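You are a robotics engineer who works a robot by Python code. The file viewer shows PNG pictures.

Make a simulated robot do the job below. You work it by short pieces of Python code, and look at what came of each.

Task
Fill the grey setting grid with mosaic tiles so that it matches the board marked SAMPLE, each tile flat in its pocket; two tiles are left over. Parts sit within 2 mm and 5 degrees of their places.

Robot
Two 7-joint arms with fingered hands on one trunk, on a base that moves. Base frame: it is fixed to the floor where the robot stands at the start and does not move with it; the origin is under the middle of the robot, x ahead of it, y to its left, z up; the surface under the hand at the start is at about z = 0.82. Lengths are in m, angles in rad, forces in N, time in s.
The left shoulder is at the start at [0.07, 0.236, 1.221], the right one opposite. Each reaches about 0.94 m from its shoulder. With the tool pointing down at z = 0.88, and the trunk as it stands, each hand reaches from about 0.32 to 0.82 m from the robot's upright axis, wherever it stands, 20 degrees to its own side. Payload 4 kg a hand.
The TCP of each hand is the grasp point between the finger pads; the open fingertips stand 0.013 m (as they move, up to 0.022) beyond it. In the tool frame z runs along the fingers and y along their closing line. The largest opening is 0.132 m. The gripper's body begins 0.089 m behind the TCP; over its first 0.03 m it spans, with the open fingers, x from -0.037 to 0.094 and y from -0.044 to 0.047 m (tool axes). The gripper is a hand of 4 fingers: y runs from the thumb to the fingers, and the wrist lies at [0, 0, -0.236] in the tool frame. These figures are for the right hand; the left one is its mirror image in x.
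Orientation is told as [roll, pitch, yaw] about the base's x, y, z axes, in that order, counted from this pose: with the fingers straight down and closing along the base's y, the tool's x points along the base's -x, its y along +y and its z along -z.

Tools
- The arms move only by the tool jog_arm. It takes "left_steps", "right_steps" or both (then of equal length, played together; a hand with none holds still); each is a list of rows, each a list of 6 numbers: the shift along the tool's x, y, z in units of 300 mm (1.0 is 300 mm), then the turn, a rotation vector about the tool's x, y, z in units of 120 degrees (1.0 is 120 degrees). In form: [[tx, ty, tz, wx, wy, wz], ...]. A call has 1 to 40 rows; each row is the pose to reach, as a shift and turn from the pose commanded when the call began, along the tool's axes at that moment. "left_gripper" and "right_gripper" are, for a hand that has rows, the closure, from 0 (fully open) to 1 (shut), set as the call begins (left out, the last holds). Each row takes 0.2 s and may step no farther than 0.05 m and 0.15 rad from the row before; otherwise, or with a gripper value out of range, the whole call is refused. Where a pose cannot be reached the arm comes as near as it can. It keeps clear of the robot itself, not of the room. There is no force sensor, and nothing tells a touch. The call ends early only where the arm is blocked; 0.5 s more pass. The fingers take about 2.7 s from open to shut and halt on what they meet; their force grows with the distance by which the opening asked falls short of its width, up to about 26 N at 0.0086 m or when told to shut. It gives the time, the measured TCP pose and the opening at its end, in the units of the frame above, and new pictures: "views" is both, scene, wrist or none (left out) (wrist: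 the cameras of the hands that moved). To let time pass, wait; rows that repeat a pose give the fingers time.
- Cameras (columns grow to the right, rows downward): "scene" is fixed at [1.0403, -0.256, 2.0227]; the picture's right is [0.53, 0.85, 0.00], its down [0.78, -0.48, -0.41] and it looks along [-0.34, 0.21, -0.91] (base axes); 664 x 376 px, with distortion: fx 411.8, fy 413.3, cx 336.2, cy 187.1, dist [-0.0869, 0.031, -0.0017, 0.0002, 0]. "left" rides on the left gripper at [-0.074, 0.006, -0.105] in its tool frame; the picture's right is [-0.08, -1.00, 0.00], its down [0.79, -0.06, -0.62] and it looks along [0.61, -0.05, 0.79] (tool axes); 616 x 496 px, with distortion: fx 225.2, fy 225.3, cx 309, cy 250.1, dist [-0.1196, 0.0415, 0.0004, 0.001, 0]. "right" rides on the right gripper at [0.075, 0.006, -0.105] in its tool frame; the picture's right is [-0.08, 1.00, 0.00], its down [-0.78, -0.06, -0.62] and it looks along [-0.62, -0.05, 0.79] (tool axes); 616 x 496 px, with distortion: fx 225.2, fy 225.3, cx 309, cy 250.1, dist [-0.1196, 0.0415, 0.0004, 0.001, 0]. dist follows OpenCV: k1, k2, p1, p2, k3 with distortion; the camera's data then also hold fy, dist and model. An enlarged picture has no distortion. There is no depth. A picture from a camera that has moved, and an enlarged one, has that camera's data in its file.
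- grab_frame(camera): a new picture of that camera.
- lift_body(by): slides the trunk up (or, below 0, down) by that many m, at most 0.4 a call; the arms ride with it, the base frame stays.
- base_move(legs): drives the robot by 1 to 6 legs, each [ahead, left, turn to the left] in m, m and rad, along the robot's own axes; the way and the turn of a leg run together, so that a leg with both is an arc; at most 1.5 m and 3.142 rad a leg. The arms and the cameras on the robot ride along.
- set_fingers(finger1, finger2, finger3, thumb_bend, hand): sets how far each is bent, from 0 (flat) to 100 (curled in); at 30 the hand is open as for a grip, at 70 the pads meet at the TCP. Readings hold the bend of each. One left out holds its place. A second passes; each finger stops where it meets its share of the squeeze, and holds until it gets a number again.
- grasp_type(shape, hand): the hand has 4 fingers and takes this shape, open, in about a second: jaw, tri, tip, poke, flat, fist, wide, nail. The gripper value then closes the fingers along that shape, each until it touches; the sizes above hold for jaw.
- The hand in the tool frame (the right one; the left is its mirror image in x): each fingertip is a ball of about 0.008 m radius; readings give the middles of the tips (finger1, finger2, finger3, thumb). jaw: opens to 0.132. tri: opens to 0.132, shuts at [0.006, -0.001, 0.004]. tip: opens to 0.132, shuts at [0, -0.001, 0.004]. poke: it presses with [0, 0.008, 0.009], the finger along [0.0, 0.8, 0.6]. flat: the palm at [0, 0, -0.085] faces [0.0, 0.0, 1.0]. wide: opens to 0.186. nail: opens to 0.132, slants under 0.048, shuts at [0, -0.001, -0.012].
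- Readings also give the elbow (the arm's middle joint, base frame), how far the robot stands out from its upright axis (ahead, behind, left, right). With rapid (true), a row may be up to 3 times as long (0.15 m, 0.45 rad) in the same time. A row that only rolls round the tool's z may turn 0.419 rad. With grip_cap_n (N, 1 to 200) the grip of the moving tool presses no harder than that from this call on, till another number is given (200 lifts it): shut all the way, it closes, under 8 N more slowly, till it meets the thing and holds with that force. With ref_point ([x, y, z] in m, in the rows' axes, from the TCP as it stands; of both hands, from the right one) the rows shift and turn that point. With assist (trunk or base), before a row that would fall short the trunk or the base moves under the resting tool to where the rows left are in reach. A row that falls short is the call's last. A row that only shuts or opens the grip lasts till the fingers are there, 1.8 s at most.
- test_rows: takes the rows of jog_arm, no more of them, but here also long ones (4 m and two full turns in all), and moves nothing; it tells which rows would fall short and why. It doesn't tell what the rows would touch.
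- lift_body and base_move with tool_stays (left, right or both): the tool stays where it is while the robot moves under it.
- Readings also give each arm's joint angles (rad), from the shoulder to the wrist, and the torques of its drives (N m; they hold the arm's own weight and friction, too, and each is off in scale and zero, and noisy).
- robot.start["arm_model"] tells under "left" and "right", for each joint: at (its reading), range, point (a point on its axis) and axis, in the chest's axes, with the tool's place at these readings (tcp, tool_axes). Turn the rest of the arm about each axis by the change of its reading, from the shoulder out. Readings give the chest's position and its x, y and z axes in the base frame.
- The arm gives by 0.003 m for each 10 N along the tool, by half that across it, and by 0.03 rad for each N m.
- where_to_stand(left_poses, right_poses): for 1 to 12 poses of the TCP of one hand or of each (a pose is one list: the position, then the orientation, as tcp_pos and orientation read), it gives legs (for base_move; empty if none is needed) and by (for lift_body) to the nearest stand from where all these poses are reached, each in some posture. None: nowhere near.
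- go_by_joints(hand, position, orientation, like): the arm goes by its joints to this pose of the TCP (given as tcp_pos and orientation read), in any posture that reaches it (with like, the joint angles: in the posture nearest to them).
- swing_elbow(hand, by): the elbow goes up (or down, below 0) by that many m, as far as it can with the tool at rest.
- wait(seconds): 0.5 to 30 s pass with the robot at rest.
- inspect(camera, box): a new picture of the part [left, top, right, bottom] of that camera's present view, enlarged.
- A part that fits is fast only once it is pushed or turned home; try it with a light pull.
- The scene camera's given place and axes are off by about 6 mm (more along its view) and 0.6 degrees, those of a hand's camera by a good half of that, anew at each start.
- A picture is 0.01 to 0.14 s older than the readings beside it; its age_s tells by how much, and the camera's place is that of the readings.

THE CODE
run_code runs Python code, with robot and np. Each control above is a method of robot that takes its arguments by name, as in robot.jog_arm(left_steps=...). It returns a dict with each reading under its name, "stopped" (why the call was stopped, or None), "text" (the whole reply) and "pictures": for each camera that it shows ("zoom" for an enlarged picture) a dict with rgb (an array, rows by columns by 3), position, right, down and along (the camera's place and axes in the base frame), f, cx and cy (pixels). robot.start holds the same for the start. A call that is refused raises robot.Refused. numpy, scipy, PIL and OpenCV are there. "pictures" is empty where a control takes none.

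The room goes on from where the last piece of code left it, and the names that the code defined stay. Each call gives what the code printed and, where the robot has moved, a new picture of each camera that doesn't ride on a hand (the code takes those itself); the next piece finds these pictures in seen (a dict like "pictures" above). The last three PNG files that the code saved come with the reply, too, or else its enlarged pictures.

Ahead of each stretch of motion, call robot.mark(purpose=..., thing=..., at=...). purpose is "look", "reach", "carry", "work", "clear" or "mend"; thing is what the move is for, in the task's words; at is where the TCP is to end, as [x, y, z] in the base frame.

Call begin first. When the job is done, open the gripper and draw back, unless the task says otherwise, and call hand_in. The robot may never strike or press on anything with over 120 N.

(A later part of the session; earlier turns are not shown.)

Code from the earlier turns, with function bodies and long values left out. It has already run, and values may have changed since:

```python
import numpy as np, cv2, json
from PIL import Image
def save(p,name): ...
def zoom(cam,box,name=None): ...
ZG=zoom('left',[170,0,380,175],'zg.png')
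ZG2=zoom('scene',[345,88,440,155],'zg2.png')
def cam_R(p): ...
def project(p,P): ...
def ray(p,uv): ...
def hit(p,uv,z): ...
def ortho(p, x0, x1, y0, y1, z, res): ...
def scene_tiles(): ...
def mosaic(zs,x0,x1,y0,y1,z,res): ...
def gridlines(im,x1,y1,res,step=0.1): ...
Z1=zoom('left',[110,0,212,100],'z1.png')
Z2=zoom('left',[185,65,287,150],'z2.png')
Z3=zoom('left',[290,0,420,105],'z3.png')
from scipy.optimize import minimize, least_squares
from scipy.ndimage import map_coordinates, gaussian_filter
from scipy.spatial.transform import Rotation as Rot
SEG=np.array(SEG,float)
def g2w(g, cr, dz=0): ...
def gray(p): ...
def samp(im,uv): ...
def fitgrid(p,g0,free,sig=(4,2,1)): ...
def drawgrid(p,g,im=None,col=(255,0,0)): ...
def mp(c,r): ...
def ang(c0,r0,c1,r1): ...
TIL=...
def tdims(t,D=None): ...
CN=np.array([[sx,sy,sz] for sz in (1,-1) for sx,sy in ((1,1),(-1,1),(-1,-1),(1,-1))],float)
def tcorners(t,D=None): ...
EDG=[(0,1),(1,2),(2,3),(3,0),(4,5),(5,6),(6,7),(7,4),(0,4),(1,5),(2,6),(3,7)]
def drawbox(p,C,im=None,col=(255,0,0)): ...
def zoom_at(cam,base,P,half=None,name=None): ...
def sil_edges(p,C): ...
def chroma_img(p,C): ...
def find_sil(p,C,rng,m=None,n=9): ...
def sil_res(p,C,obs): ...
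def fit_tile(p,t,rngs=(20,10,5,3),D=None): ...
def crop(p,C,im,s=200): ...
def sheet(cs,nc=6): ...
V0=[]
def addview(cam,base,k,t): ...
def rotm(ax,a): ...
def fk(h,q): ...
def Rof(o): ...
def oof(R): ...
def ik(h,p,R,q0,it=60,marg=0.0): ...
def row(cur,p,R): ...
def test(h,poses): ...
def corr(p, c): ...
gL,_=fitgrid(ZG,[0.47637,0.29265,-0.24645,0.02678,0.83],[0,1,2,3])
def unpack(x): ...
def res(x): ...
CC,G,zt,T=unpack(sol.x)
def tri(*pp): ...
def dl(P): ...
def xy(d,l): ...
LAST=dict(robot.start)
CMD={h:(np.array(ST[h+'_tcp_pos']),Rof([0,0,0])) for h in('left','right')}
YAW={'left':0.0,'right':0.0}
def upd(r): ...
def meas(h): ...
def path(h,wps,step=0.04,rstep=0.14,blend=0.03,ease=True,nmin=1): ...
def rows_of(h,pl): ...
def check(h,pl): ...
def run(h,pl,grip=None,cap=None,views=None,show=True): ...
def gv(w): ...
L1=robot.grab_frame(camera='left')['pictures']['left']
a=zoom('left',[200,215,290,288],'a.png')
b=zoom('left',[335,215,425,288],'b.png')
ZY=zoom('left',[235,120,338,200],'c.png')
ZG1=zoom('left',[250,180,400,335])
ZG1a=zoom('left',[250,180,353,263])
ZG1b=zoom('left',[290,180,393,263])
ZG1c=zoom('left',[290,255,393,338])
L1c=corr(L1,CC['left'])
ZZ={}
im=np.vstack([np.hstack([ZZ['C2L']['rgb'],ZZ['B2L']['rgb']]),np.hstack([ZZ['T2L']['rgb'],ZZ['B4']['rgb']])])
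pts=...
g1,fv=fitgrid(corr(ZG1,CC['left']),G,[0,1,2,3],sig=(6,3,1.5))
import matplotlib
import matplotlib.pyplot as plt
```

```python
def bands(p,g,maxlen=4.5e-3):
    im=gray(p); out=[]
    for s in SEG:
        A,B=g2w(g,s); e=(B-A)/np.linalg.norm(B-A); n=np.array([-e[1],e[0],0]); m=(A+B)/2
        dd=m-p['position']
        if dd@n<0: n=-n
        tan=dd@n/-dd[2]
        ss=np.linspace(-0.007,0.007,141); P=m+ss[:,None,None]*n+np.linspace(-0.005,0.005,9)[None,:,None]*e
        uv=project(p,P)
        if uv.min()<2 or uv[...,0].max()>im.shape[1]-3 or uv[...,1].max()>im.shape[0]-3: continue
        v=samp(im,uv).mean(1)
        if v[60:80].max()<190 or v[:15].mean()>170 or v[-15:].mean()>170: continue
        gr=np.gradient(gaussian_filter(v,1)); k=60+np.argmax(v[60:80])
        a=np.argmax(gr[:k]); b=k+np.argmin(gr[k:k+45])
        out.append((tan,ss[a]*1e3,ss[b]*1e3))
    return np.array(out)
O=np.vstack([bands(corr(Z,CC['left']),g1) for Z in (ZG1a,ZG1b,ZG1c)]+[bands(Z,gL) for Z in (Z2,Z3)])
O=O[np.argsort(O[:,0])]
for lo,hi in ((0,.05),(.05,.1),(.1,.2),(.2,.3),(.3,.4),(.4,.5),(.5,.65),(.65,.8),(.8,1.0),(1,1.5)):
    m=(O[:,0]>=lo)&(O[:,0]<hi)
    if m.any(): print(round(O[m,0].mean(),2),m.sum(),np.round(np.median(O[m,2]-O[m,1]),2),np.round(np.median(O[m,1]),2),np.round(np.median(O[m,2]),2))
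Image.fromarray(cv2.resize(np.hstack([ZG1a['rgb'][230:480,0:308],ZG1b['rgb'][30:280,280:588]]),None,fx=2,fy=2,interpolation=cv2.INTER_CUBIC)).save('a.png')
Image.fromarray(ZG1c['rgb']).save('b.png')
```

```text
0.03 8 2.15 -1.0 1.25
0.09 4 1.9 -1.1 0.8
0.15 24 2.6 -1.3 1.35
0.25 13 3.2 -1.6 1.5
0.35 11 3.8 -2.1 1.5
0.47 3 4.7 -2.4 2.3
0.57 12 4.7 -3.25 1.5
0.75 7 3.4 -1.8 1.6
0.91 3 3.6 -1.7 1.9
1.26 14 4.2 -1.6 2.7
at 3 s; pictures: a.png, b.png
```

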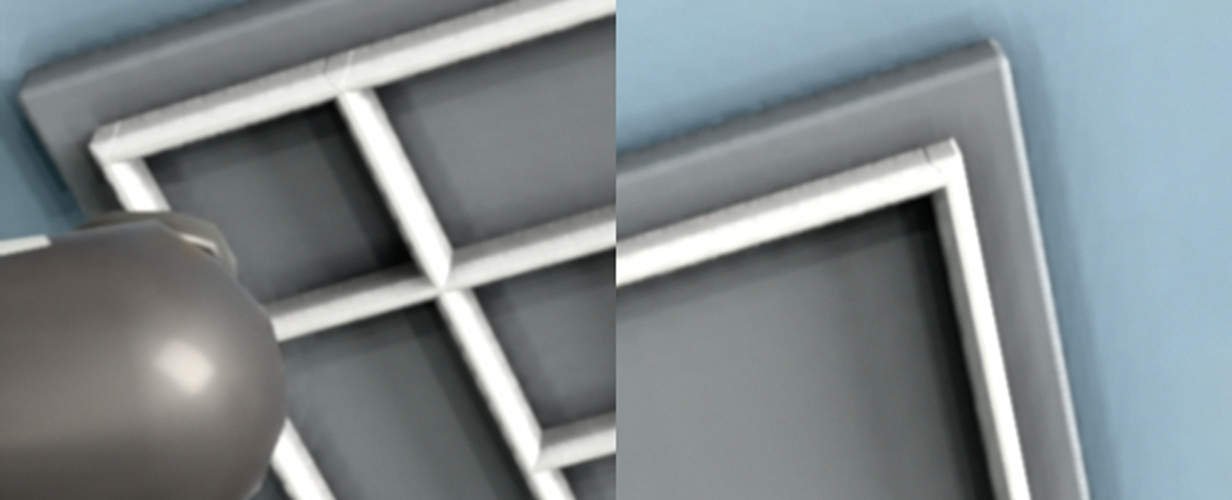

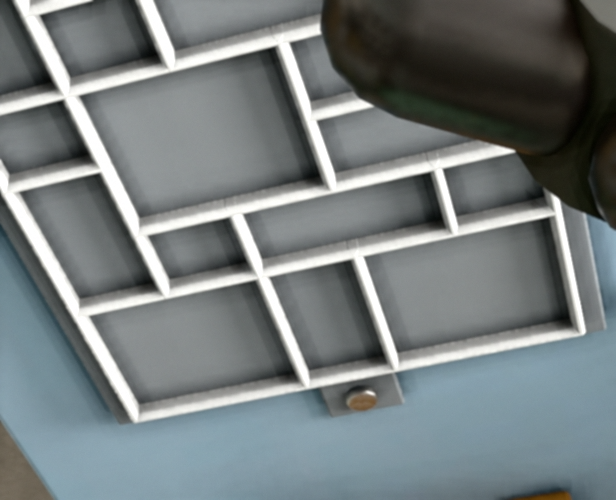

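```python
DIM=dict(pitch=0.027,gap=0.004,h=0.010,zt=0.8203,r=0.0007,wt=0.002,ridge=0.001)
def box_corners(c,R,d,r=0.0): return (CN*(d/2-r))@R.T+c
FACES={'t':(0,1,2,3),'b':(4,5,6,7),'y+':(0,1,5,4),'x-':(1,2,6,5),'y-':(2,3,7,6),'x+':(3,0,4,7)}
FN={'t':(0,0,1),'b':(0,0,-1),'y+':(0,1,0),'x-':(-1,0,0),'y-':(0,-1,0),'x+':(1,0,0)}
EF=[[f for f,v in FACES.items() if i in v and j in v] for i,j in EDG]
def box_samples(campos,c,R,d,sp=0.0018):
    """edge samples: (edge index, t, is_silhouette)"""
    C=box_corners(c,R,d,DIM['r']); out=[]
    for e,(i,j) in enumerate(EDG):
        m=(C[i]+C[j])/2; v=campos-m; v/=np.linalg.norm(v)
        dots=[v@(R@np.array(FN[f],float)) for f in EF[e]]
        if max(dots)<=0: continue
        sil=min(dots)<=0
        if not sil and min(dots)<0.2: continue
        L=np.linalg.norm(C[i]-C[j]); n=max(2,int(L/sp*0.8))
        for t in np.linspace(0.1,0.9,n) if L>0.015 else np.linspace(0.3,0.7,3): out.append((e,t,sil))
    return np.array(out,float)
EA=np.array(EDG)
def box_pts(p,c,R,d,S):
    """predicted image points and outward normals for the samples"""
    r=DIM['r']; C=box_corners(c,R,d,r); e=S[:,0].astype(int); A=C[EA[e,0]];B=C[EA[e,1]]
    P=A+(B-A)*S[:,1:2]; u=(B-A)/np.linalg.norm(B-A,axis=1,keepdims=True)
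    out=np.sign(((A+B)/2-c)@R*(np.abs(((A+B)/2-c)@R)>1e-5))@R.T; out/=np.linalg.norm(out,axis=1,keepdims=True)
    n=np.cross(u,P-p['position']); n/=np.linalg.norm(n,axis=1,keepdims=True); n*=np.where(np.sum(n*out,1)<0,-1,1)[:,None]
    P=P+r*np.where(S[:,2:3]>0,n,out)
    a=project(p,P); b=project(p,P+u*1e-3); t=b-a; t/=np.linalg.norm(t,axis=1,keepdims=True)
    nn=np.stack([t[:,1],-t[:,0]],1); o=project(p,P+n*1e-3)-a; nn*=np.where(np.sum(nn*o,1)<0,-1,1)[:,None]
    return a,nn,P,np.abs(np.sum(nn*o,1))
def grads(p,sig):
    key=('g',sig)
    if key not in p['_c']:
        im=np.log(np.asarray(p['rgb']).astype(np.float32)+25)
        L=im.mean(2); ch=np.stack([L*0.8,(im[...,0]-im[...,2])*1.2,(im[...,1]-(im[...,0]+im[...,2])/2)*1.4],-1)
        ch=cv2.GaussianBlur(ch,(0,0),sig)
        p['_c'][key]=(cv2.Sobel(ch,cv2.CV_32F,1,0,ksize=3)/8,cv2.Sobel(ch,cv2.CV_32F,0,1,ksize=3)/8)
    return p['_c'][key]
def gsamp(p,sig,uv,nn):
    gx,gy=grads(p,sig); sh=uv.shape[:-1]; U=uv.reshape(sh[0],-1,2).astype(np.float32)
    X=cv2.remap(gx,U[...,0],U[...,1],cv2.INTER_LINEAR).reshape(sh+(3,)); Y=cv2.remap(gy,U[...,0],U[...,1],cv2.INTER_LINEAR).reshape(sh+(3,))
    return np.linalg.norm(X*nn[...,0:1]+Y*nn[...,1:2],axis=-1)*sig*2.5
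def prep(p):
    p.setdefault('_c',{}); return p
def Rz(a): return Rot.from_euler('z',a).as_matrix()
def ball_mask(p,P,balls):
    ok=np.ones(len(P),bool); d=P-p['position']; L=np.linalg.norm(d,axis=1); d/=L[:,None]
    for b,rad in balls:
        v=b-p['position']; s=d@v; ok&=~((np.linalg.norm(v-d*s[:,None],axis=1)<rad)&(s<L+0.012))
    return ok
def coarse(p,c,R,d,rng,arng,balls=(),sig=2.0):
    best=(-1,)
    st=max(rng/14,0.00025); g=np.arange(-rng,rng+1e-9,st); DX,DY=[a.ravel() for a in np.meshgrid(g,g)]
    for a in np.arange(-arng,arng+1e-9,min(0.025,max(arng,1e-3))):
        Ra=Rz(a)@R; S=box_samples(p['position'],c,Ra,d); uv,nn,P,_=box_pts(p,c,Ra,d,S)
        ok=ball_mask(p,P,balls); P=P[ok];nn=nn[ok];S=S[ok]
        U=project(p,P[None]+np.stack([DX,DY,0*DX],1)[:,None,:])
        v=np.minimum(gsamp(p,sig,U,np.broadcast_to(nn,U.shape)),0.5)**0.7@np.where(S[:,2]>0,1,0.5)/np.where(S[:,2]>0,1,0.5).sum()
        k=np.argmax(v)
        if v[k]>best[0]: best=(v[k],c+[DX[k],DY[k],0],Ra)
    return best
def box_obs(p,c,R,d,rng_mm,balls=(),sig=1.2):
    S=box_samples(p['position'],c,R,d); uv,nn,P,ppm=box_pts(p,c,R,d,S); H,W=p['rgb'].shape[:2]
    rng=np.maximum(rng_mm*ppm,2.5); s=np.linspace(-1,1,41); U=uv[:,None]+(s[None]*rng[:,None])[...,None]*nn[:,None]
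    g=gsamp(p,sig,U,np.broadcast_to(nn[:,None],U.shape)); g=gaussian_filter(g,(0,1.0),mode='nearest'); k=g.argmax(1); I=np.arange(len(k))
    ok=(k>0)&(k<40)&(g[I,k]>0.06)&ball_mask(p,P,balls)&(U.min((1,2))>2)&(U[...,0].max(1)<W-3)&(U[...,1].max(1)<H-3)
    return dict(S=S[ok],uv=U[I,k][ok],ppm=ppm[ok],n=len(S))
def box_res(p,c,R,d,o):
    uv,nn,P,_=box_pts(p,c,R,d,o['S']); return np.sum((o['uv']-uv)*nn,1)/o['ppm']*np.where(o['S'][:,2]>0,1,0.35)   # mm
def tile_box(t,z=None):
    return np.array([t[0],t[1],(DIM['zt'] if z is None else z)+DIM['h']/2]),Rz(t[2]),tdims(t)
def fit_box(p,c,R,d,rng=0.005,arng=0.1,balls=(),prior=(1e-6,1e-6),rr=(0.8,0.5)):
    """x,y,yaw free; z (mm) and tilt (rad) with the priors given"""
    prep(p); c=np.array(c,float); sc=0
    if rng>0: sc,c,R=coarse(p,c,R,d,rng,arng,balls)
    c0,R0_=c.copy(),R.copy(); v=np.zeros(6)
    mk=lambda v:(c0+np.r_[v[:2]*1e-3,v[2]*prior[0]*1e-3],Rot.from_rotvec([v[3]*prior[1],v[4]*prior[1],v[5]*0.03]).as_matrix()@R0_)
    for q in rr:
        o=box_obs(p,*mk(v),d,q,balls)
        if len(o['S'])<8: return c,R,o,9,sc
        r=least_squares(lambda v:np.r_[box_res(p,*mk(v),d,o)/0.2*0.5,v[2:5]],v,loss='soft_l1',f_scale=0.7); v=r.x
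    c,R=mk(v); return c,R,o,np.median(np.abs(box_res(p,c,R,d,o))),sc
def show_box(p,c,R,d,o=None,s=300,label=None,im=None):
    if im is None: im=np.ascontiguousarray(p['rgb']).astype(np.uint8).copy()
    C=box_corners(c,R,d); a=project(p,C); m=a.mean(0); r=max(np.abs(a-m).max()*1.35,20); k=s/2/r
    out=cv2.warpAffine(im,np.array([[k,0,s/2-m[0]*k],[0,k,s/2-m[1]*k]]),(s,s),flags=cv2.INTER_CUBIC)
    S=box_samples(p['position'],c,R,d); uv=box_pts(p,c,R,d,S)[0]
    for q in uv: cv2.circle(out,tuple(np.round(((q-m)*k+s/2)*16).astype(int)),16,(255,0,255),-1,cv2.LINE_AA,4)
    if label: cv2.putText(out,label,(3,14),0,0.5,(255,255,255),1)
    return out
def yawof(R): return np.arctan2(R[1,0],R[0,0])
VT=[]; cs=[]
def add_tile_view(cam,Z,k,pid,rng=0.007,t=None):
    prep(Z); p=corr(Z,CC[cam]); t=t or TIL[k]; c,R,d=tile_box(t)
    c,R,o,e,sc=fit_box(p,c,R,d,rng,0.12)
    cs.append(show_box(p,c,R,d,s=200,label='%s %s'%(cam[0],k)))
    print(cam,k,np.round(c[:2],4),'d',np.round((c[:2]-t[:2])*1e3,1),round(np.degrees(yawof(R)-t[2]),1),len(o['S']),o['n'],round(e,2))
    v=dict(cam=cam,p=Z,k=k,o=o,pid=pid,t=[c[0],c[1],yawof(R)]+t[3:]); VT.append(v); return v
for v in V0:
    if (v['cam'],v['k'])!=('right','C2L'): add_tile_view(v['cam'],v['p'],v['k'],v['cam']+'0')
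for k in ('C2L','B2L','T2L','B4'): add_tile_view('left',ZZ[k],k,'left1')
for k in ('Y1L','B1L'): add_tile_view('left',ZY,k,'left1')
Image.fromarray(sheet(cs,7)).save('sheet.png')
```

```text
scene T1 [0.9399 0.3901] d [-1.5 -5. ] 1.1 49 51 0.07
scene T4 [0.8875 0.2969] d [-1.3 -3.9] 0.0 132 135 0.11
scene B4 [0.8136 0.2308] d [-0.1  0.1] -0.2 88 111 0.18
scene B2L [0.7146 0.3129] d [-0.1 -0.1] 0.2 75 75 0.13
scene T2L [0.7028 0.2187] d [-0.1 -0.1] 0.1 75 75 0.15
scene C2L [0.6414 0.3072] d [-0.6 -1.8] -0.1 93 99 0.14
scene Y1L [0.5425 0.4536] d [0.9 0.6] -1.7 51 51 0.27
scene B1L [0.4986 0.492 ] d [ 0.1 -0.3] 0.4 54 63 0.16
scene Y2 [0.5665 0.1493] d [0.1 1.1] 0.1 80 99 0.16
scene C1 [0.6083 0.0746] d [ 2.  -3.5] 0.5 51 51 0.11
scene C4 [ 0.601 -0.012] d [ 0.7 -0.5] -0.1 111 111 0.08
scene P2 [ 0.5805 -0.2286] d [-1.5 -0.6] -0.1 75 75 0.13
scene C2R [ 0.573 -0.29 ] d [ 0.3 -0.3] -0.0 70 99 0.1
scene D1R [ 0.5513 -0.3626] d [-2.1 -0.9] -0.7 51 51 0.16
scene D2 [ 0.6615 -0.3938] d [-0.2  0.2] 0.9 87 87 0.15
scene B2R [ 0.6002 -0.445 ] d [ 0.  -0.6] 0.6 74 75 0.27
scene Y4 [ 0.7023 -0.4972] d [-0.1 -0.1] 0.0 101 111 0.1
scene D4 [ 0.6192 -0.5317] d [1.5 2.5] 0.5 130 135 0.12
scene B1R [ 0.3698 -0.4804] d [-0.6 -0. ] -0.5 51 63 0.15
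scene T2R [ 0.2582 -0.4928] d [-0.3  0. ] -0.4 77 99 0.12
scene Y1R [ 0.2947 -0.2237] d [-0.1  0.7] -1.3 56 63 0.17
scene D1N [ 0.3311 -0.1647] d [1.1 1.1] -0.5 51 51 0.19
left Y1L [0.5424 0.4531] d [0.8 0.1] -0.6 51 51 0.07
left B1L [0.4986 0.4918] d [ 0.  -0.5] -0.4 45 51 0.17
left Y2 [0.5653 0.1498] d [-1.   1.6] 0.5 60 66 0.1
right Y1R [ 0.2944 -0.2247] d [-0.4 -0.3] -0.1 42 42 0.06
right D1N [ 0.3304 -0.1656] d [0.4 0.2] -0.0 40 42 0.11
right B1R [ 0.3699 -0.4808] d [-0.5 -0.5] 0.7 55 63 0.17
right D1R [ 0.5505 -0.362 ] d [-2.9 -0.3] 2.2 49 51 0.21
right C2R [ 0.5724 -0.2894] d [-0.4  0.4] 0.5 87 87 0.05
right P2 [ 0.5795 -0.228 ] d [-2.4 -0. ] 0.2 75 75 0.06
right C4 [ 0.5998 -0.0113] d [-0.5  0.1] 0.2 111 111 0.07
right B2R [ 0.5997 -0.4435] d [-0.5  0.9] -0.1 97 99 0.28
right D4 [ 0.6189 -0.5299] d [1.1 4.2] 0.8 132 135 0.25
left C2L [0.6388 0.3067] d [-3.2 -2.3] -0.2 85 99 0.11
left B2L [0.712  0.3128] d [-2.6 -0.2] 0.2 98 99 0.17
left T2L [0.7001 0.218 ] d [-2.8 -0.8] 0.1 71 75 0.25
left B4 [0.8118 0.2306] d [-1.9 -0. ] 0.3 99 111 0.1
left Y1L [0.5399 0.4535] d [-1.7  0.4] -0.3 42 51 0.09
left B1L [0.496 0.492] d [-2.5 -0.3] -0.0 42 51 0.04
at 3 s; pictures: sheet.png
```

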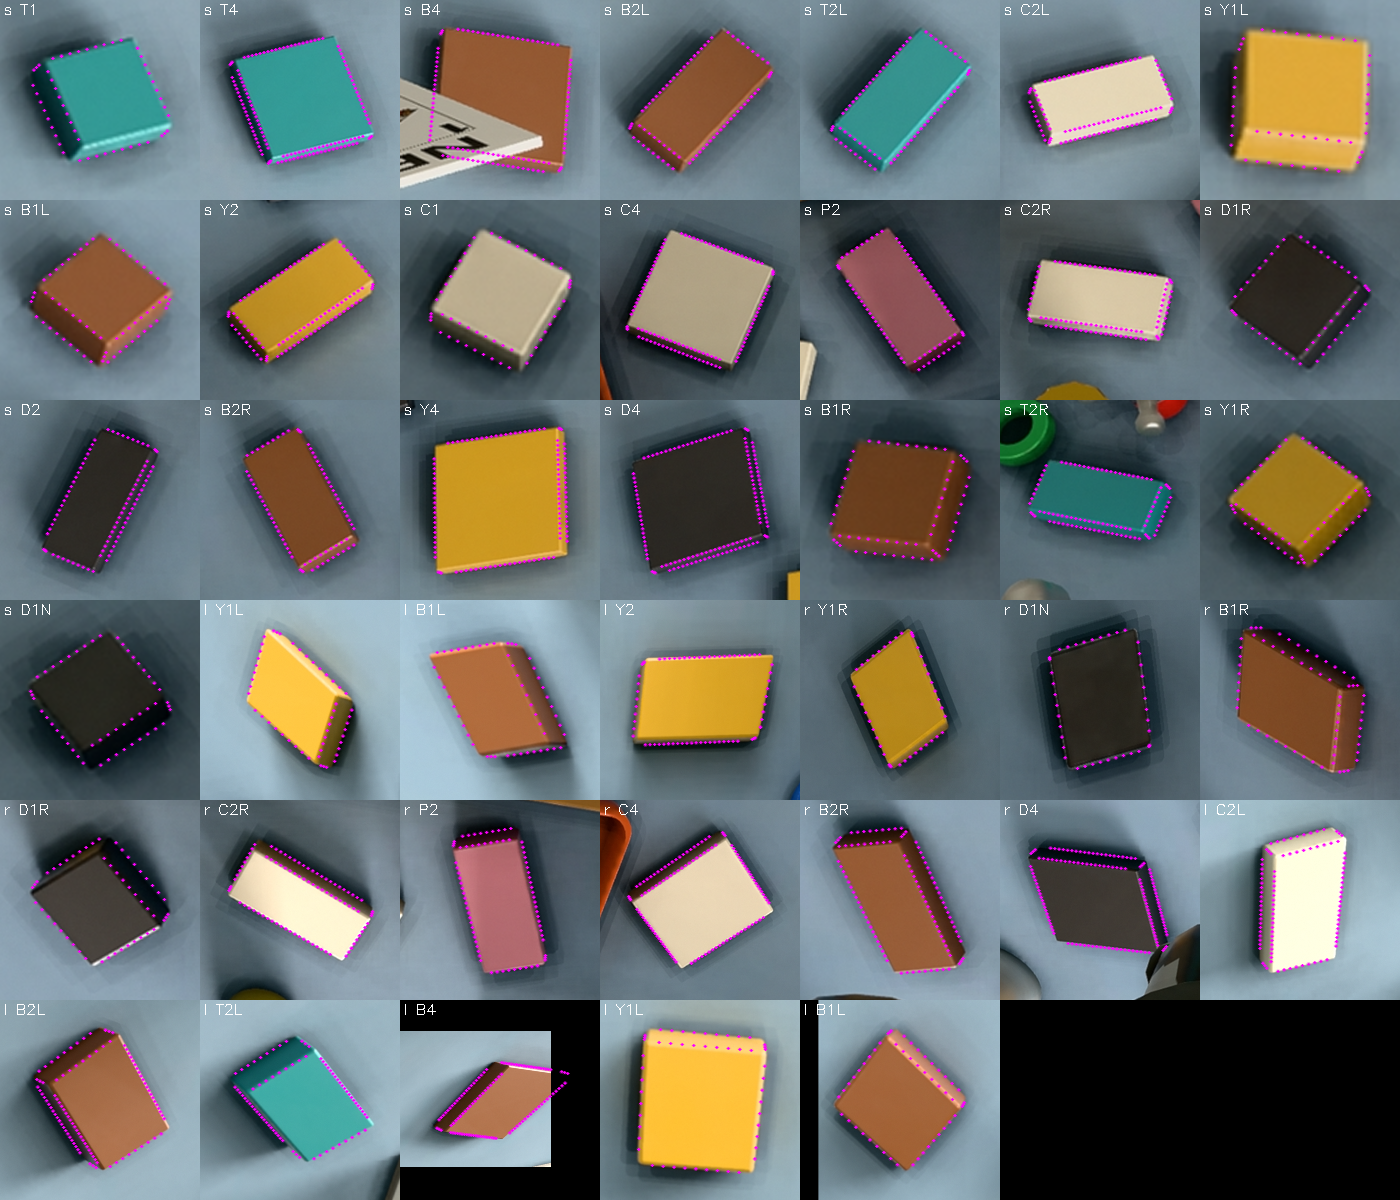

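```python
tsg=np.array([0.22,0.36,0.5,0.64,0.78])
GS_P=(SEG[:,0,None,:]*(1-tsg[None,:,None])+SEG[:,1,None,:]*tsg[None,:,None]).reshape(-1,2)
GS_D=np.repeat(SEG[:,1]-SEG[:,0],len(tsg),0)
def grid_pts(p,g,idx):
    P=g2w(g,GS_P[idx]); u=g2w(g,GS_P[idx]+GS_D[idx])-P; u/=np.linalg.norm(u,axis=1,keepdims=True)
    n=np.stack([-u[:,1],u[:,0],0*u[:,0]],1); dd=P-p['position']; s=np.sum(dd*n,1); n*=np.where(s<0,-1,1)[:,None]; tan=np.abs(s)/-dd[:,2]
    ridge=(tan*DIM['ridge']>DIM['wt']/2)[:,None]
    P=P+np.where(ridge,np.array([0,0,DIM['ridge']]),n*DIM['wt']/2)
    a=project(p,P); t=project(p,P+u*1e-3)-a; t/=np.linalg.norm(t,axis=1,keepdims=True); nn=np.stack([t[:,1],-t[:,0]],1)
    o=np.sum((project(p,P+n*1e-3)-a)*nn,1); nn*=np.where(o<0,-1,1)[:,None]
    return a,nn,P,np.abs(o)/np.sqrt(1/(1+tan**2))
def blocked(p,P,boxes,m=0.0007):
    bad=np.zeros(len(P),bool)
    for c,R,d in boxes:
        o=(P-c)@R; v=(p['position']-P)@R; v=np.where(np.abs(v)<1e-9,1e-9,v); t1=(-d/2-m-o)/v; t2=(d/2+m-o)/v
        lo=np.minimum(t1,t2).max(1); hi=np.maximum(t1,t2).min(1); bad|=(hi>np.maximum(lo,0))
    return bad
def grid_obs(p,g,rng_mm,boxes=(),balls=()):
    idx=np.arange(len(GS_P)); uv,nn,P,ppm=grid_pts(p,g,idx); H,W=p['rgb'].shape[:2]
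    im=np.asarray(p['rgb']).astype(float); gr=gaussian_filter(im.min(2),0.8); sat=im.max(2)-im.min(2)
    rng=np.maximum(rng_mm*ppm,2.0); s=np.linspace(-1,1,41); U=uv[:,None]+(s[None]*rng[:,None])[...,None]*nn[:,None]
    v=samp(gr,U-nn[:,None])-samp(gr,U+nn[:,None]); v=gaussian_filter(v,(0,1),mode='nearest'); k=v.argmax(1); E=U[idx,k]
    ins=E-nn*np.maximum(0.6*ppm,1.5)[:,None]
    ok=(k>0)&(k<40)&(v[idx,k]>18)&(samp(gr,ins)>125)&(samp(sat,ins)<35)&(U.min((1,2))>2)&(U[...,0].max(1)<W-3)&(U[...,1].max(1)<H-3)
    ok&=~blocked(p,P,boxes)&ball_mask(p,P,balls)
    return dict(idx=idx[ok],uv=E[ok],ppm=ppm[ok])
def grid_res(p,g,o):
    uv,nn,P,_=grid_pts(p,g,o['idx']); return np.sum((o['uv']-uv)*nn,1)/o['ppm']
def fit_grid(ps,g,rr=(2.5,1.2,0.6),boxes=(),balls=(),free=(0,1,2)):
    g=np.array(g,float); free=list(free); sc=np.array([1e-3,1e-3,1e-2,2e-4,1e-3])[free]
    for q in rr:
        os_=[grid_obs(p,g,q,boxes,balls) for p in ps]
        if sum(len(o['idx']) for o in os_)<10: return g,os_,9
        def f(v):
            gg=g.copy(); gg[free]+=v*sc; return np.concatenate([grid_res(p,gg,o) for p,o in zip(ps,os_) if len(o['idx'])])
        r=least_squares(f,np.zeros(len(free)),loss='cauchy',f_scale=0.15*max(1,q)); g[free]+=r.x*sc
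    return g,os_,np.median(np.abs(r.fun))
VG=[]
def add_grid_views(cam,Zs,pid,g0=None,boxes=(),balls=(),free=(0,1,2,4)):
    ps=[corr(Z,CC[cam]) for Z in Zs]; g,os_,e=fit_grid(ps,G if g0 is None else g0,boxes=boxes,balls=balls,free=free)
    print(cam,pid,np.round(g,5),[len(o['idx']) for o in os_],round(e,3))
    for Z,o in zip(Zs,os_):
        if len(o['idx'])>5: VG.append(dict(cam=cam,p=Z,o=o,pid=pid))
    return g
G[3]=0.027
add_grid_views('left',[ZG,Z1,Z2,Z3],'left0'); add_grid_views('scene',[ZG2],'scene0'); add_grid_views('left',[ZG1,ZG1a,ZG1b,ZG1c],'left1',g0=[0.4767,0.2919,-0.2497,0.027,0.831])
from scipy.sparse import lil_matrix
def bundle(verbose=True,nfev=12,fixdim=False):
    global G
    keys=sorted({v['k'] for v in VT}); pids=sorted({v['pid'] for v in VT+VG if v['cam']!='scene'}); cams=['scene','left','right']
    dk=['pitch','gap','h','zt','r','wt','ridge']
    x0=np.r_[np.concatenate([CC[c] for c in cams]),G[[0,1,2,4]],[DIM[k] for k in dk],np.concatenate([TIL[k][:3] for k in keys]),np.concatenate([PN.get(p,np.zeros(6)) for p in pids])]
    iT=29; iP=iT+3*len(keys)
    def cam(x,v):
        c=x[6*cams.index(v['cam']):][:6].copy()
        if v['cam']!='scene': c=c+x[iP+6*pids.index(v['pid']):][:6]
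        return corr(v['p'],c)
    def block(x,v):
        for k,a in zip(dk,x[22:29]): DIM[k]=a
        if 'k' in v:
            t=list(x[iT+3*keys.index(v['k']):][:3])+TIL[v['k']][3:]; r=box_res(cam(x,v),*tile_box(t),v['o'])
            r=np.sign(r)*np.sqrt(np.log1p((r/0.25)**2))*0.25; return r/(0.3 if v['cam']=='scene' else 0.15)*np.sqrt(6/len(r))
        r=grid_res(cam(x,v),np.r_[x[18:21],DIM['pitch'],x[21]],v['o']); r=np.sign(r)*np.sqrt(np.log1p((r/0.2)**2))*0.2
        return r/(0.3 if v['cam']=='scene' else 0.12)*np.sqrt(min(1,25/len(r)))
    mu=np.zeros(len(x0)); sg=np.full(len(x0),1e3)
    sg[:18]=[.005,.005,.01,.0105,.0105,.0105]+[.003,.003,.004,.006,.006,.006]*2
    mu[22:29]=[0.027,0.004,0.010,0.82,0.0007,0.002,0.001]; sg[22:29]=[3e-4,5e-4,1e-3,0.005,3e-4,3e-4,3e-4]
    sg[iP:]=np.tile([.00025]*3+[.0007]*3,len(pids))
    x=x0.copy()
    for it in range(nfev):
        A=np.diag(1/sg**2); b=-(x-mu)/sg**2; cost=0
        for v in VT+VG:
            ci=6*cams.index(v['cam']); ids=list(range(ci,ci+6))
            ids+=([22,23,24,25,26]+list(range(iT+3*keys.index(v['k']),iT+3*keys.index(v['k'])+3))) if 'k' in v else [18,19,20,21,22,27,28]
            r0=block(x,v); J=[]
            for i in ids:
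                xx=x.copy(); xx[i]+=1e-6; J.append((block(xx,v)-r0)/1e-6)
            if v['cam']!='scene': pi=iP+6*pids.index(v['pid']); ids+=list(range(pi,pi+6)); J+=J[:6]
            J=np.array(J).T
            # robust weights are inside r0; plain Gauss-Newton
            A[np.ix_(ids,ids)]+=J.T@J; b[ids]-=J.T@r0; cost+=r0@r0
        dx=np.linalg.solve(A,b); x=x+dx*(0.5 if it<2 else 0.7)
        if np.abs(dx).max()<2e-5: break
    sd=np.sqrt(np.diag(np.linalg.inv(A)))
    for i,c in enumerate(cams): CC[c]=x[6*i:6*i+6].copy()
    for k,a in zip(dk,x[22:29]): DIM[k]=float(a)
    G=np.r_[x[18:21],DIM['pitch'],x[21]]
    for i,k in enumerate(keys): TIL[k][:3]=list(x[iT+3*i:iT+3*i+3])
    for i,p in enumerate(pids): PN[p]=x[iP+6*i:iP+6*i+6].copy()
    if verbose:
        print('cost',round(cost,1),'it',it,'views',len(VT+VG))
        for i,c in enumerate(cams): print(c,np.round(CC[c]*1e3,2),'+-',np.round(sd[6*i:6*i+6]*1e3,2))
        print('G',np.round(G,5),'+-',np.round(sd[18:22]*1e3,2)); print({k:round(v*1e3,2) for k,v in DIM.items()},np.round(sd[22:29]*1e3,2))
        for p in pids[-8:]: print(p,np.round(PN[p]*1e3,2))
PN={}
import time; t0=time.time(); bundle(); print(time.time()-t0)
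```

```text
left left0 [ 0.47984  0.29414 -0.24942  0.027    0.83148] [345, 37, 154, 60] 0.109
scene scene0 [ 0.48119  0.29261 -0.24803  0.027    0.83356] [345] 0.114
left left1 [ 0.47774  0.29507 -0.25037  0.027    0.83346] [298, 86, 83, 188] 0.088
code19:27: RuntimeWarning: invalid value encountered in divide
  a=project(p,P); b=project(p,P+u*1e-3); t=b-a; t/=np.linalg.norm(t,axis=1,keepdims=True)
Traceback (most recent call last):
  File "code19", line 68, in box_res
    uv,nn,P,_=box_pts(p,c,R,d,o['S']); return np.sum((o['uv']-uv)*nn,1)/o['ppm']*np.where(o['S'][:,2]>0,1,0.35)   # mm
              ~~~~~~~^^^^^^^^^^^^^^^^
  File "code19", line 27, in box_pts
    a=project(p,P); b=project(p,P+u*1e-3); t=b-a; t/=np.linalg.norm(t,axis=1,keepdims=True)
  File "code4", line 7, in project
    q=(P-p['position'])@cam_R(p)
                        ~~~~~^^^
  File "code4", line 4, in cam_R
    u,s,vt=np.linalg.svd(R); return u@vt
           ~~~~~~~~~~~~~^^^
numpy.linalg.LinAlgError: SVD did not converge
at 3 s; pictures: none, as the robot has not moved
```

```python
DIM.update(pitch=0.027,gap=0.004,h=0.010,zt=0.8203,r=0.0007,wt=0.002,ridge=0.001)
def bundle(verbose=True,nfev=10):
    global G
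    keys=sorted({v['k'] for v in VT}); pids=sorted({v['pid'] for v in VT+VG if v['cam']!='scene'},key=lambda s:(len(s),s)); cams=['scene','left','right']
    dk=['pitch','gap','h','zt','r','wt','ridge']
    x0=np.r_[np.concatenate([CC[c] for c in cams]),G[[0,1,2,4]],[DIM[k] for k in dk],np.concatenate([TIL[k][:3] for k in keys]),np.concatenate([PN.get(p,np.zeros(6)) for p in pids])]
    iT=29; iP=iT+3*len(keys)
    def cam(x,v):
        c=x[6*cams.index(v['cam']):][:6].copy()
        if v['cam']!='scene': c=c+x[iP+6*pids.index(v['pid']):][:6]
        return corr(v['p'],c)
    def block(x,v):
        for k,a in zip(dk,x[22:29]): DIM[k]=a
        if 'k' in v:
            t=list(x[iT+3*keys.index(v['k']):][:3])+TIL[v['k']][3:]; return box_res(cam(x,v),*tile_box(t),v['o'])
        return grid_res(cam(x,v),np.r_[x[18:21],DIM['pitch'],x[21]],v['o'])
    mu=x0.copy(); mu[:18]=0; mu[iP:]=0; sg=np.full(len(x0),0.1)
    sg[:18]=[.005,.005,.01,.0105,.0105,.0105]+[.003,.003,.004,.006,.006,.006]*2
    mu[22:29]=[0.027,0.004,0.010,0.82,0.0007,0.002,0.001]; sg[22:29]=[3e-4,5e-4,1e-3,0.005,3e-4,3e-4,3e-4]
    sg[iP:]=np.tile([.00025]*3+[.0007]*3,len(pids))
    x=x0.copy()
    for it in range(nfev):
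        A=np.diag(1/sg**2); b=-(x-mu)/sg**2; cost=0; fs=[3,1,0.5,0.3][min(it,3)]
        for v in VT+VG:
            ci=6*cams.index(v['cam']); ids=list(range(ci,ci+6))
            ids+=([22,23,24,25,26]+list(range(iT+3*keys.index(v['k']),iT+3*keys.index(v['k'])+3))) if 'k' in v else [18,19,20,21,22,27,28]
            r0=block(x,v); J=[]
            for i in ids:
                xx=x.copy(); xx[i]+=1e-6; J.append((block(xx,v)-r0)/1e-6)
            if v['cam']!='scene': pi=iP+6*pids.index(v['pid']); ids+=list(range(pi,pi+6)); J+=J[:6]
            J=np.array(J).T; J[np.abs(J).max(1)>2e4]=0
            w=1/(1+(r0/fs)**2)*min(1,(6 if 'k' in v else 25)/len(r0))/(0.3 if v['cam']=='scene' else 0.15)**2
            A[np.ix_(ids,ids)]+=J.T@(J*w[:,None]); b[ids]-=J.T@(w*r0); cost+=r0@(w*r0); v['e']=np.median(np.abs(r0))
        dx=np.linalg.solve(A,b); x=x+dx
        if it>3 and np.abs(dx).max()<5e-5: break
    sd=np.sqrt(np.diag(np.linalg.inv(A)))
    for i,c in enumerate(cams): CC[c]=x[6*i:6*i+6].copy()
    for k,a in zip(dk,x[22:29]): DIM[k]=float(a)
    G=np.r_[x[18:21],DIM['pitch'],x[21]]
    for i,k in enumerate(keys): TIL[k][:3]=[float(a) for a in x[iT+3*i:iT+3*i+3]]
    for i,p in enumerate(pids): PN[p]=x[iP+6*i:iP+6*i+6].copy()
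    if verbose:
        print('cost',round(cost,1),'it',it,'views',len(VT+VG))
        for i,c in enumerate(cams): print(c,np.round(CC[c]*1e3,2),'+-',np.round(sd[6*i:6*i+6]*1e3,2))
        print('G',np.round(G,5),'+-',np.round(sd[18:22]*1e3,2)); print({k:round(v*1e3,2) for k,v in DIM.items()},np.round(sd[22:29]*1e3,2))
        for p in pids[-8:]: print(p,np.round(PN[p]*1e3,2))
PN={}
t0=time.time(); bundle(); print(time.time()-t0); print(TIL['Y1L'])
```

```text
cost 199.9 it 9 views 49
scene [ -1.85  -2.83   9.34 -11.48  -8.59 -14.9 ] +- [2.84 2.21 3.53 1.2  1.44 2.45]
left [ 2.16  1.17 -2.44  8.55 -1.33 -0.9 ] +- [0.94 1.52 1.8  0.94 1.75 2.13]
right [ 1.05 -2.77 -0.36  0.08  3.7  -3.31] +- [1.56 1.93 2.06 1.71 1.93 2.2 ]
G [ 0.47998  0.29172 -0.24604  0.02697  0.83069] +- [0.81 0.8  2.63 2.28]
{'pitch': 26.97, 'gap': 3.95, 'h': 9.91, 'zt': 820.31, 'r': 1.12, 'wt': 2.15, 'ridge': 0.82} [0.06 0.06 0.19 2.29 0.17 0.05 0.11]
left0 [-0.01  0.06 -0.09  0.46 -0.44 -0.22]
left1 [ 0.03 -0.06  0.09 -0.34  0.43  0.21]
right0 [ 0.01 -0.02 -0.    0.    0.05 -0.05]
9.46545124053955
[0.5419570978828324, 0.45110437942478016, -0.6611574257161491, 1, 1]
at 3 s; pictures: none, as the robot has not moved
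```

```python
t=TIL['Y1L']; psi=t[2]+np.pi/2
robot.mark(purpose='reach',thing='small yellow mosaic tile',at=[t[0],t[1],0.835])
r=upd(robot.grasp_type(shape='tip',hand='left'))
ERR={'left':meas('left')[0]-CMD['left'][0],'right':np.zeros(3)}
print(ERR)
pl=path('left',[(np.array([t[0],t[1],0.868])-ERR['left'],psi)],step=0.014)
r=run('left',pl,grip=gv(0.037))
print(r['left_fingertips'],r['left_bend'])
L2=robot.grab_frame(camera='left'); print({k:v for k,v in L2.items() if k!='pictures'}); L2=L2['pictures']['left']; save(L2,'l2.png')
Za=zoom('left',[220,150,400,295],'a.png')
```

```text
{'left': array([-0.00222516, -0.00277845, -0.0013    ]), 'right': array([0., 0., 0.])}
left t 7.3 rows 9 pos [0.5417 0.4532 0.8694] err mm [-2.5 -0.7  0.1] rot err [-0.0008  0.0006  0.0064] w 0.0371 q [ 1.92  0.99 -2.23  1.5  -1.22  0.21 -1.74] stopped None
[[-0.0233, 0.1011, -0.0109], [0.0005, 0.0261, 0.0051], [0.0238, 0.1013, -0.0109], [-0.0005, -0.0299, 0.0027]] [2.0, 59.0, 2.0, 58.0]
{'stopped': None, 'text': 'taken', 'taken': ''}
at 7 s; pictures: scene, l2.png, a.png
```

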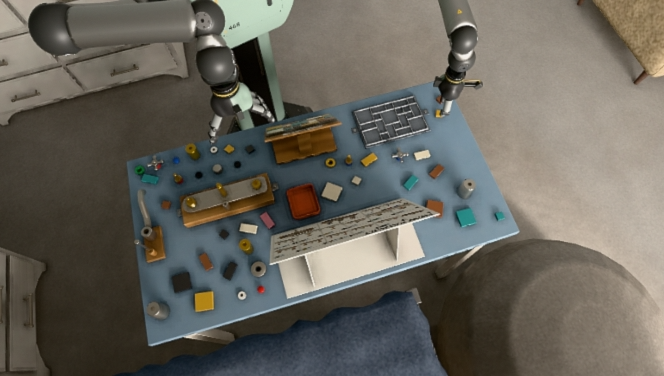

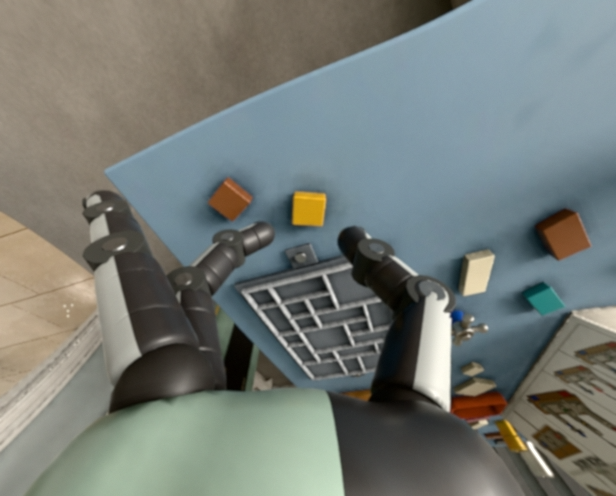

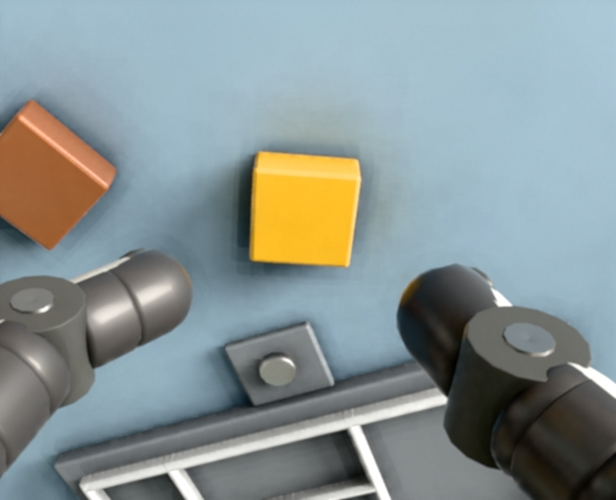

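```python
def tips(h):
    p,R=meas(h); return np.array(LAST[h+'_fingertips'])@R.T+p
def balls(h,rad=0.0115):
    T=tips(h); return [(T[1],rad),(T[3],rad+0.001)]
cs=[]
L2c=corr(L2,CC['left'])
for k in ('Y1L','B1L','C2L','B2L','T2L'):
    add_tile_view('left',zoom_at('left',L2c,TIL[k][:2]+[0.825]),k,'left2',rng=0.004)
Zs=[zoom('left',b) for b in ([228,240,331,323],[290,240,393,323],[270,305,395,390])]
add_grid_views('left',Zs,'left2',balls=balls('left'))
bundle()
Image.fromarray(sheet(cs,5)).save('sheet.png')
ZF=zoom('left',[225,195,310,263]); ZTm=zoom('left',[320,195,405,263]); ims=[]
T=tips('left')
for Z,P,rad in ((ZF,T[1],0.008),(ZTm,T[3],0.010)):
    p=corr(Z,CC['left']); im=Z['rgb'].copy(); d=P-p['position']; d/=np.linalg.norm(d); a=np.cross(d,[0,0,1]); a/=np.linalg.norm(a); b=np.cross(d,a)
    th=np.linspace(0,2*np.pi,60)
    for q in project(p,P+rad*(np.cos(th)[:,None]*a+np.sin(th)[:,None]*b)): cv2.circle(im,tuple(np.round(q).astype(int)),1,(255,0,255),-1)
    ims.append(im)
Image.fromarray(np.hstack(ims)).save('a.png'); print(TIL['Y1L'])
```

```text
left Y1L [0.5433 0.4498] d [ 1.4 -1.3] 0.1 42 51 0.05
left B1L [0.4997 0.4877] d [ 1.7 -1.7] 0.2 49 51 0.1
left C2L [0.6415 0.3058] d [0.7 0.2] 0.2 75 99 0.06
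left B2L [0.7142 0.3119] d [0.3 0.2] 0.2 95 99 0.09
left T2L [0.7024 0.219 ] d [0.3 1.1] 1.1 55 75 0.18
left left2 [ 0.4808   0.28944 -0.24348  0.02697  0.82901] [74, 65, 232] 0.079
cost 246.3 it 9 views 57
scene [ -3.04  -1.56   6.44 -11.48  -8.13 -13.1 ] +- [2.82 2.01 2.91 1.17 1.42 2.41]
left [ 2.6   0.21 -3.5   7.21 -2.39  0.94] +- [0.84 1.5  1.77 0.65 1.68 2.07]
right [-0.03 -2.62 -0.77  0.11  2.44 -1.89] +- [1.23 1.9  2.05 1.7  1.91 2.17]
G [ 0.48098  0.29137 -0.24773  0.02703  0.8303 ] +- [0.71 0.74 2.59 2.22]
{'pitch': 27.03, 'gap': 4.0, 'h': 9.85, 'zt': 819.76, 'r': 1.0, 'wt': 2.1, 'ridge': 0.49} [0.04 0.06 0.17 2.22 0.16 0.05 0.14]
left0 [-0.01  0.13 -0.16  0.54 -0.31 -0.47]
left1 [ 0.79  0.02  0.7   0.08  0.89 -0.18]
left2 [-0.77 -0.14 -0.56 -0.51 -0.62  0.67]
right0 [-0.   -0.02 -0.    0.    0.03 -0.03]
[0.5433619713798775, 0.4509477169096509, -0.662345567967277, 1, 1]
at 7 s; pictures: sheet.png, a.png
```

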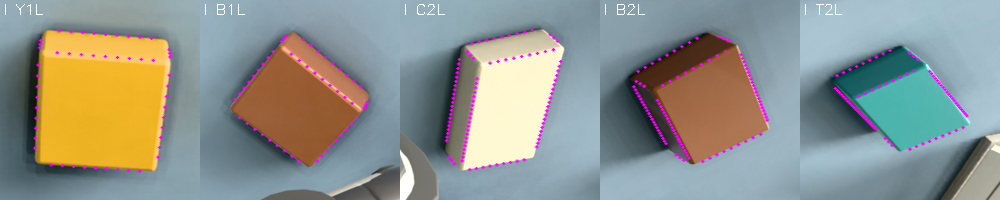

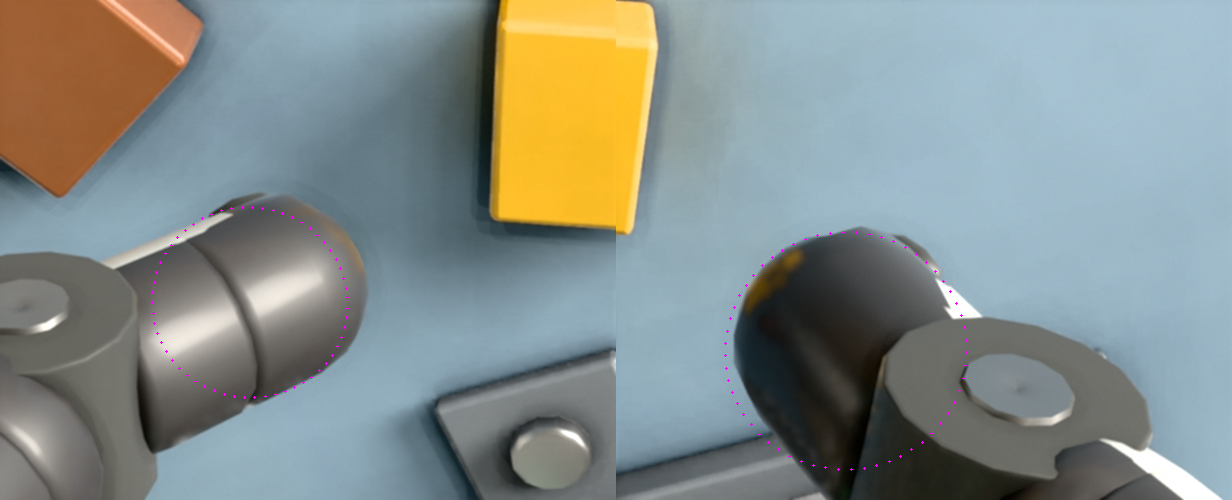

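```python
import inspect as _i
PNS=[.0008]*3+[.002]*3
def see_tile(h,k,t=None,rng=0.005,arng=0.12,z=None,zs=1.5,tilt=1e-6,name=None):
    t=t or TIL[k]; base=corr(robot.grab_frame(camera=h)['pictures'][h],CC[h]); c,R,d=tile_box(t,z)
    a=project(base,box_corners(c,R,d+[0.02,0.02,0])); lo=a.min(0);hi=a.max(0); m=(lo+hi)/2; hw=max((hi-lo)[0]/2,(hi-lo)[1]/2*616/496,616/12)
    Z=prep(zoom_at(h,base,c,half=hw)); p=corr(Z,CC[h]); B=balls(h)
    c,R,o,e,sc=fit_box(p,c,R,d,rng,arng,B,prior=(zs,tilt),rr=(1.0,0.6,0.5))
    tp,tR=meas(h); loc=tR.T@(c-tp)
    print(k,'c',np.round(c,4),'yaw',round(yawof(R),4),'tilt',np.round(R[:2,2],3),'n',len(o['S']),o['n'],'e',round(e,2),'in tool mm',np.round(loc*1e3,1))
    return dict(c=c,R=R,d=d,o=o,e=e,Z=Z,p=p,im=show_box(p,c,R,d,s=400,label=k),loc=loc,locR=tR.T@R,base=base)
def go(h,wps,grip=None,cap=None,**kw):
    """waypoints for the measured TCP; the present following error is taken out"""
    e=meas(h)[0]-CMD[h][0]; ey=yawof(meas(h)[1]@CMD[h][1].T)
    return run(h,path(h,[(np.array(p)-e,y-ey) for p,y in wps],**kw),grip,cap)
s=see_tile('left','Y1L')
psi=yawof(s['R'])+np.pi/2; tgt=s['c']-Rof([0,0,psi])@[0,-0.0012,0]; ztab=s['c'][2]-DIM['h']/2; tgt[2]=ztab+0.0131-0.0005
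print(tgt,ztab,LAST['left_joint torques'])
r=go('left',[([tgt[0],tgt[1],tgt[2]+0.012],psi),(tgt,psi)],step=0.009,blend=0.006)
print(r['left_fingertips'],r['left_bend'],r['left_joint torques'])
s2=see_tile('left','Y1L',t=list(s['c'][:2])+[yawof(s['R']),1,1],z=ztab,rng=0.003)
Image.fromarray(np.hstack([s['im'],s2['im']])).save('a.png'); Zb=zoom('left',[235,185,385,306],'b.png')
```

```text
Y1L c [0.544  0.4502 0.8246] yaw -0.6637 tilt [ 0. -0.] n 42 51 e 0.04 in tool mm [ 0.9 -3.6 44.8]
[0.54302378 0.45096762 0.83224361] 0.819643607504518 [17.29, -4.77, 7.53, -0.38, -0.23, 0.07, 0.04]
left t 8.7 rows 6 pos [0.5426 0.451  0.8335] err mm [-2.9 -0.7  1.4] rot err [ 0.001  -0.002   0.0062] w 0.0377 q [ 1.84  0.98 -2.23  1.47 -1.14  0.19 -1.75] stopped None
[[-0.0233, 0.1011, -0.0109], [0.0005, 0.0261, 0.0051], [0.0238, 0.1013, -0.0109], [0.0003, -0.0277, 0.0033]] [2.0, 59.0, 2.0, 58.0] [14.41, -3.65, 6.36, 0.26, -0.16, 0.18, -0.04]
Y1L c [0.5443 0.45   0.8252] yaw -0.6599 tilt [-0.  0.] n 42 51 e 0.06 in tool mm [-0.2 -1.9  8.3]
at 9 s; pictures: scene, a.png, b.png
```

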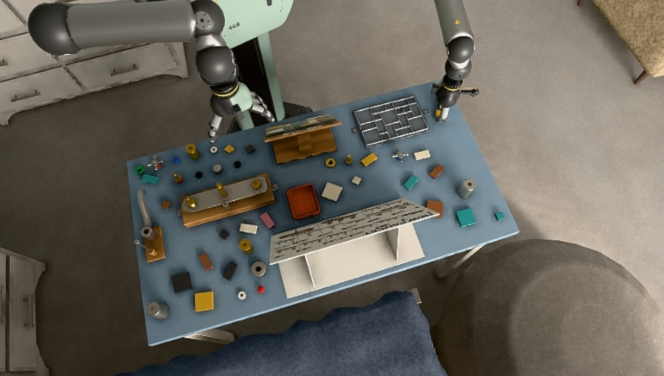

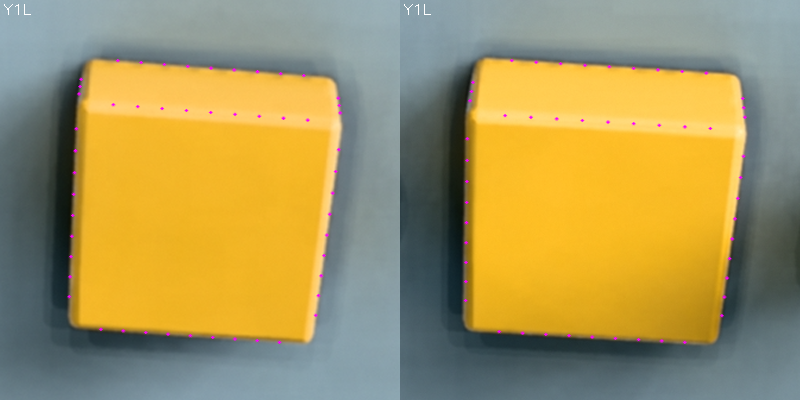

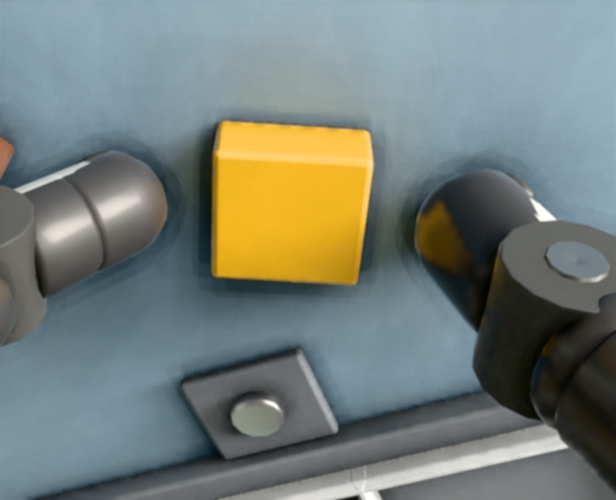

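```python
def hold(h,grip,cap=None,dz=0.0,n=1):
    pl=[(CMD[h][0]+[0,0,dz],YAW[h])]*n
    return run(h,pl,grip,cap)
r=hold('left',1.0,cap=6,dz=0.0011,n=2)
print(r['left_fingertips'],r['left_bend'],r['left_joint torques'])
s3=see_tile('left','Y1L',t=list(s2['c'][:2])+[yawof(s2['R']),1,1],z=s2['c'][2]-DIM['h']/2,rng=0.003,tilt=0.03)
Image.fromarray(s3['im']).save('a.png'); Zb=zoom('left',[235,185,385,306],'b.png')
```

```text
left t 9.5 rows 2 pos [0.5428 0.4506 0.8346] err mm [-2.7 -1.1  1.4] rot err [ 0.0003 -0.0028  0.0062] w 0.0238 q [ 1.84  0.98 -2.23  1.48 -1.14  0.18 -1.75] stopped None
[[-0.0233, 0.1011, -0.0109], [0.0009, 0.0194, 0.0049], [0.0238, 0.1013, -0.0109], [0.0005, -0.0222, 0.0039]] [2.0, 63.0, 2.0, 62.0] [15.55, -2.9, 5.77, 0.08, -0.51, 0.0, -0.06]
Y1L c [0.5452 0.4491 0.8259] yaw -0.6587 tilt [ 0.003 -0.   ] n 28 51 e 0.04 in tool mm [-0.3 -2.8  8.7]
at 10 s; pictures: scene, a.png, b.png
```

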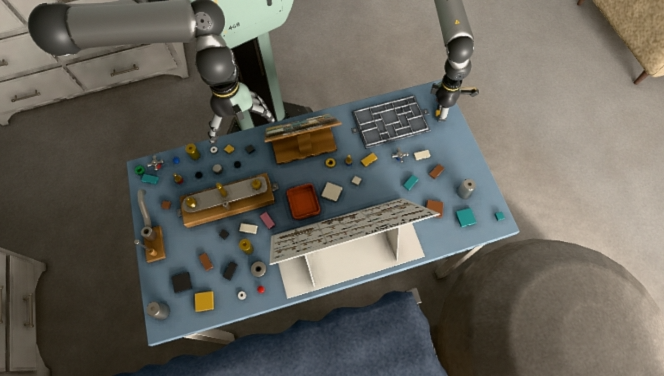

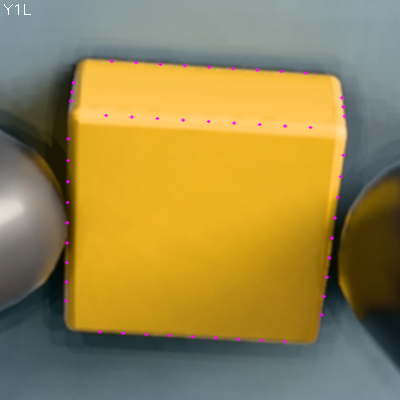

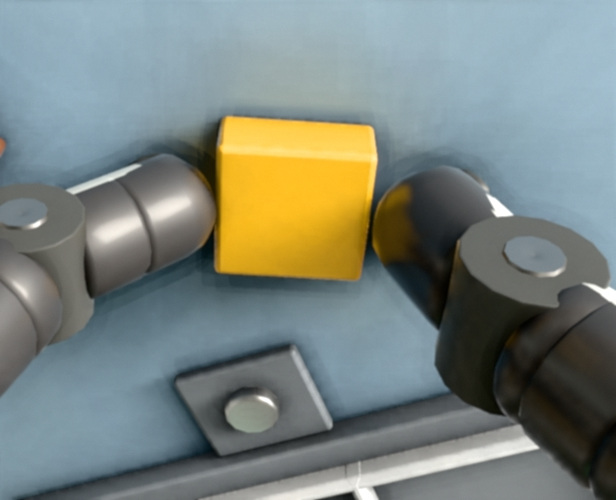

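```python
s3=see_tile('left','Y1L',t=list(s3['c'][:2])+[yawof(s3['R']),1,1],z=s3['c'][2]-DIM['h']/2,rng=0.003,tilt=0.03)
Zb=zoom('left',[262,200,365,283],'b.png')
```

```text
Y1L c [0.5453 0.4492 0.8263] yaw -0.6579 tilt [-0.004 -0.017] n 34 51 e 0.06 in tool mm [-0.5 -2.8  8.3]
at 10 s; pictures: b.png
```

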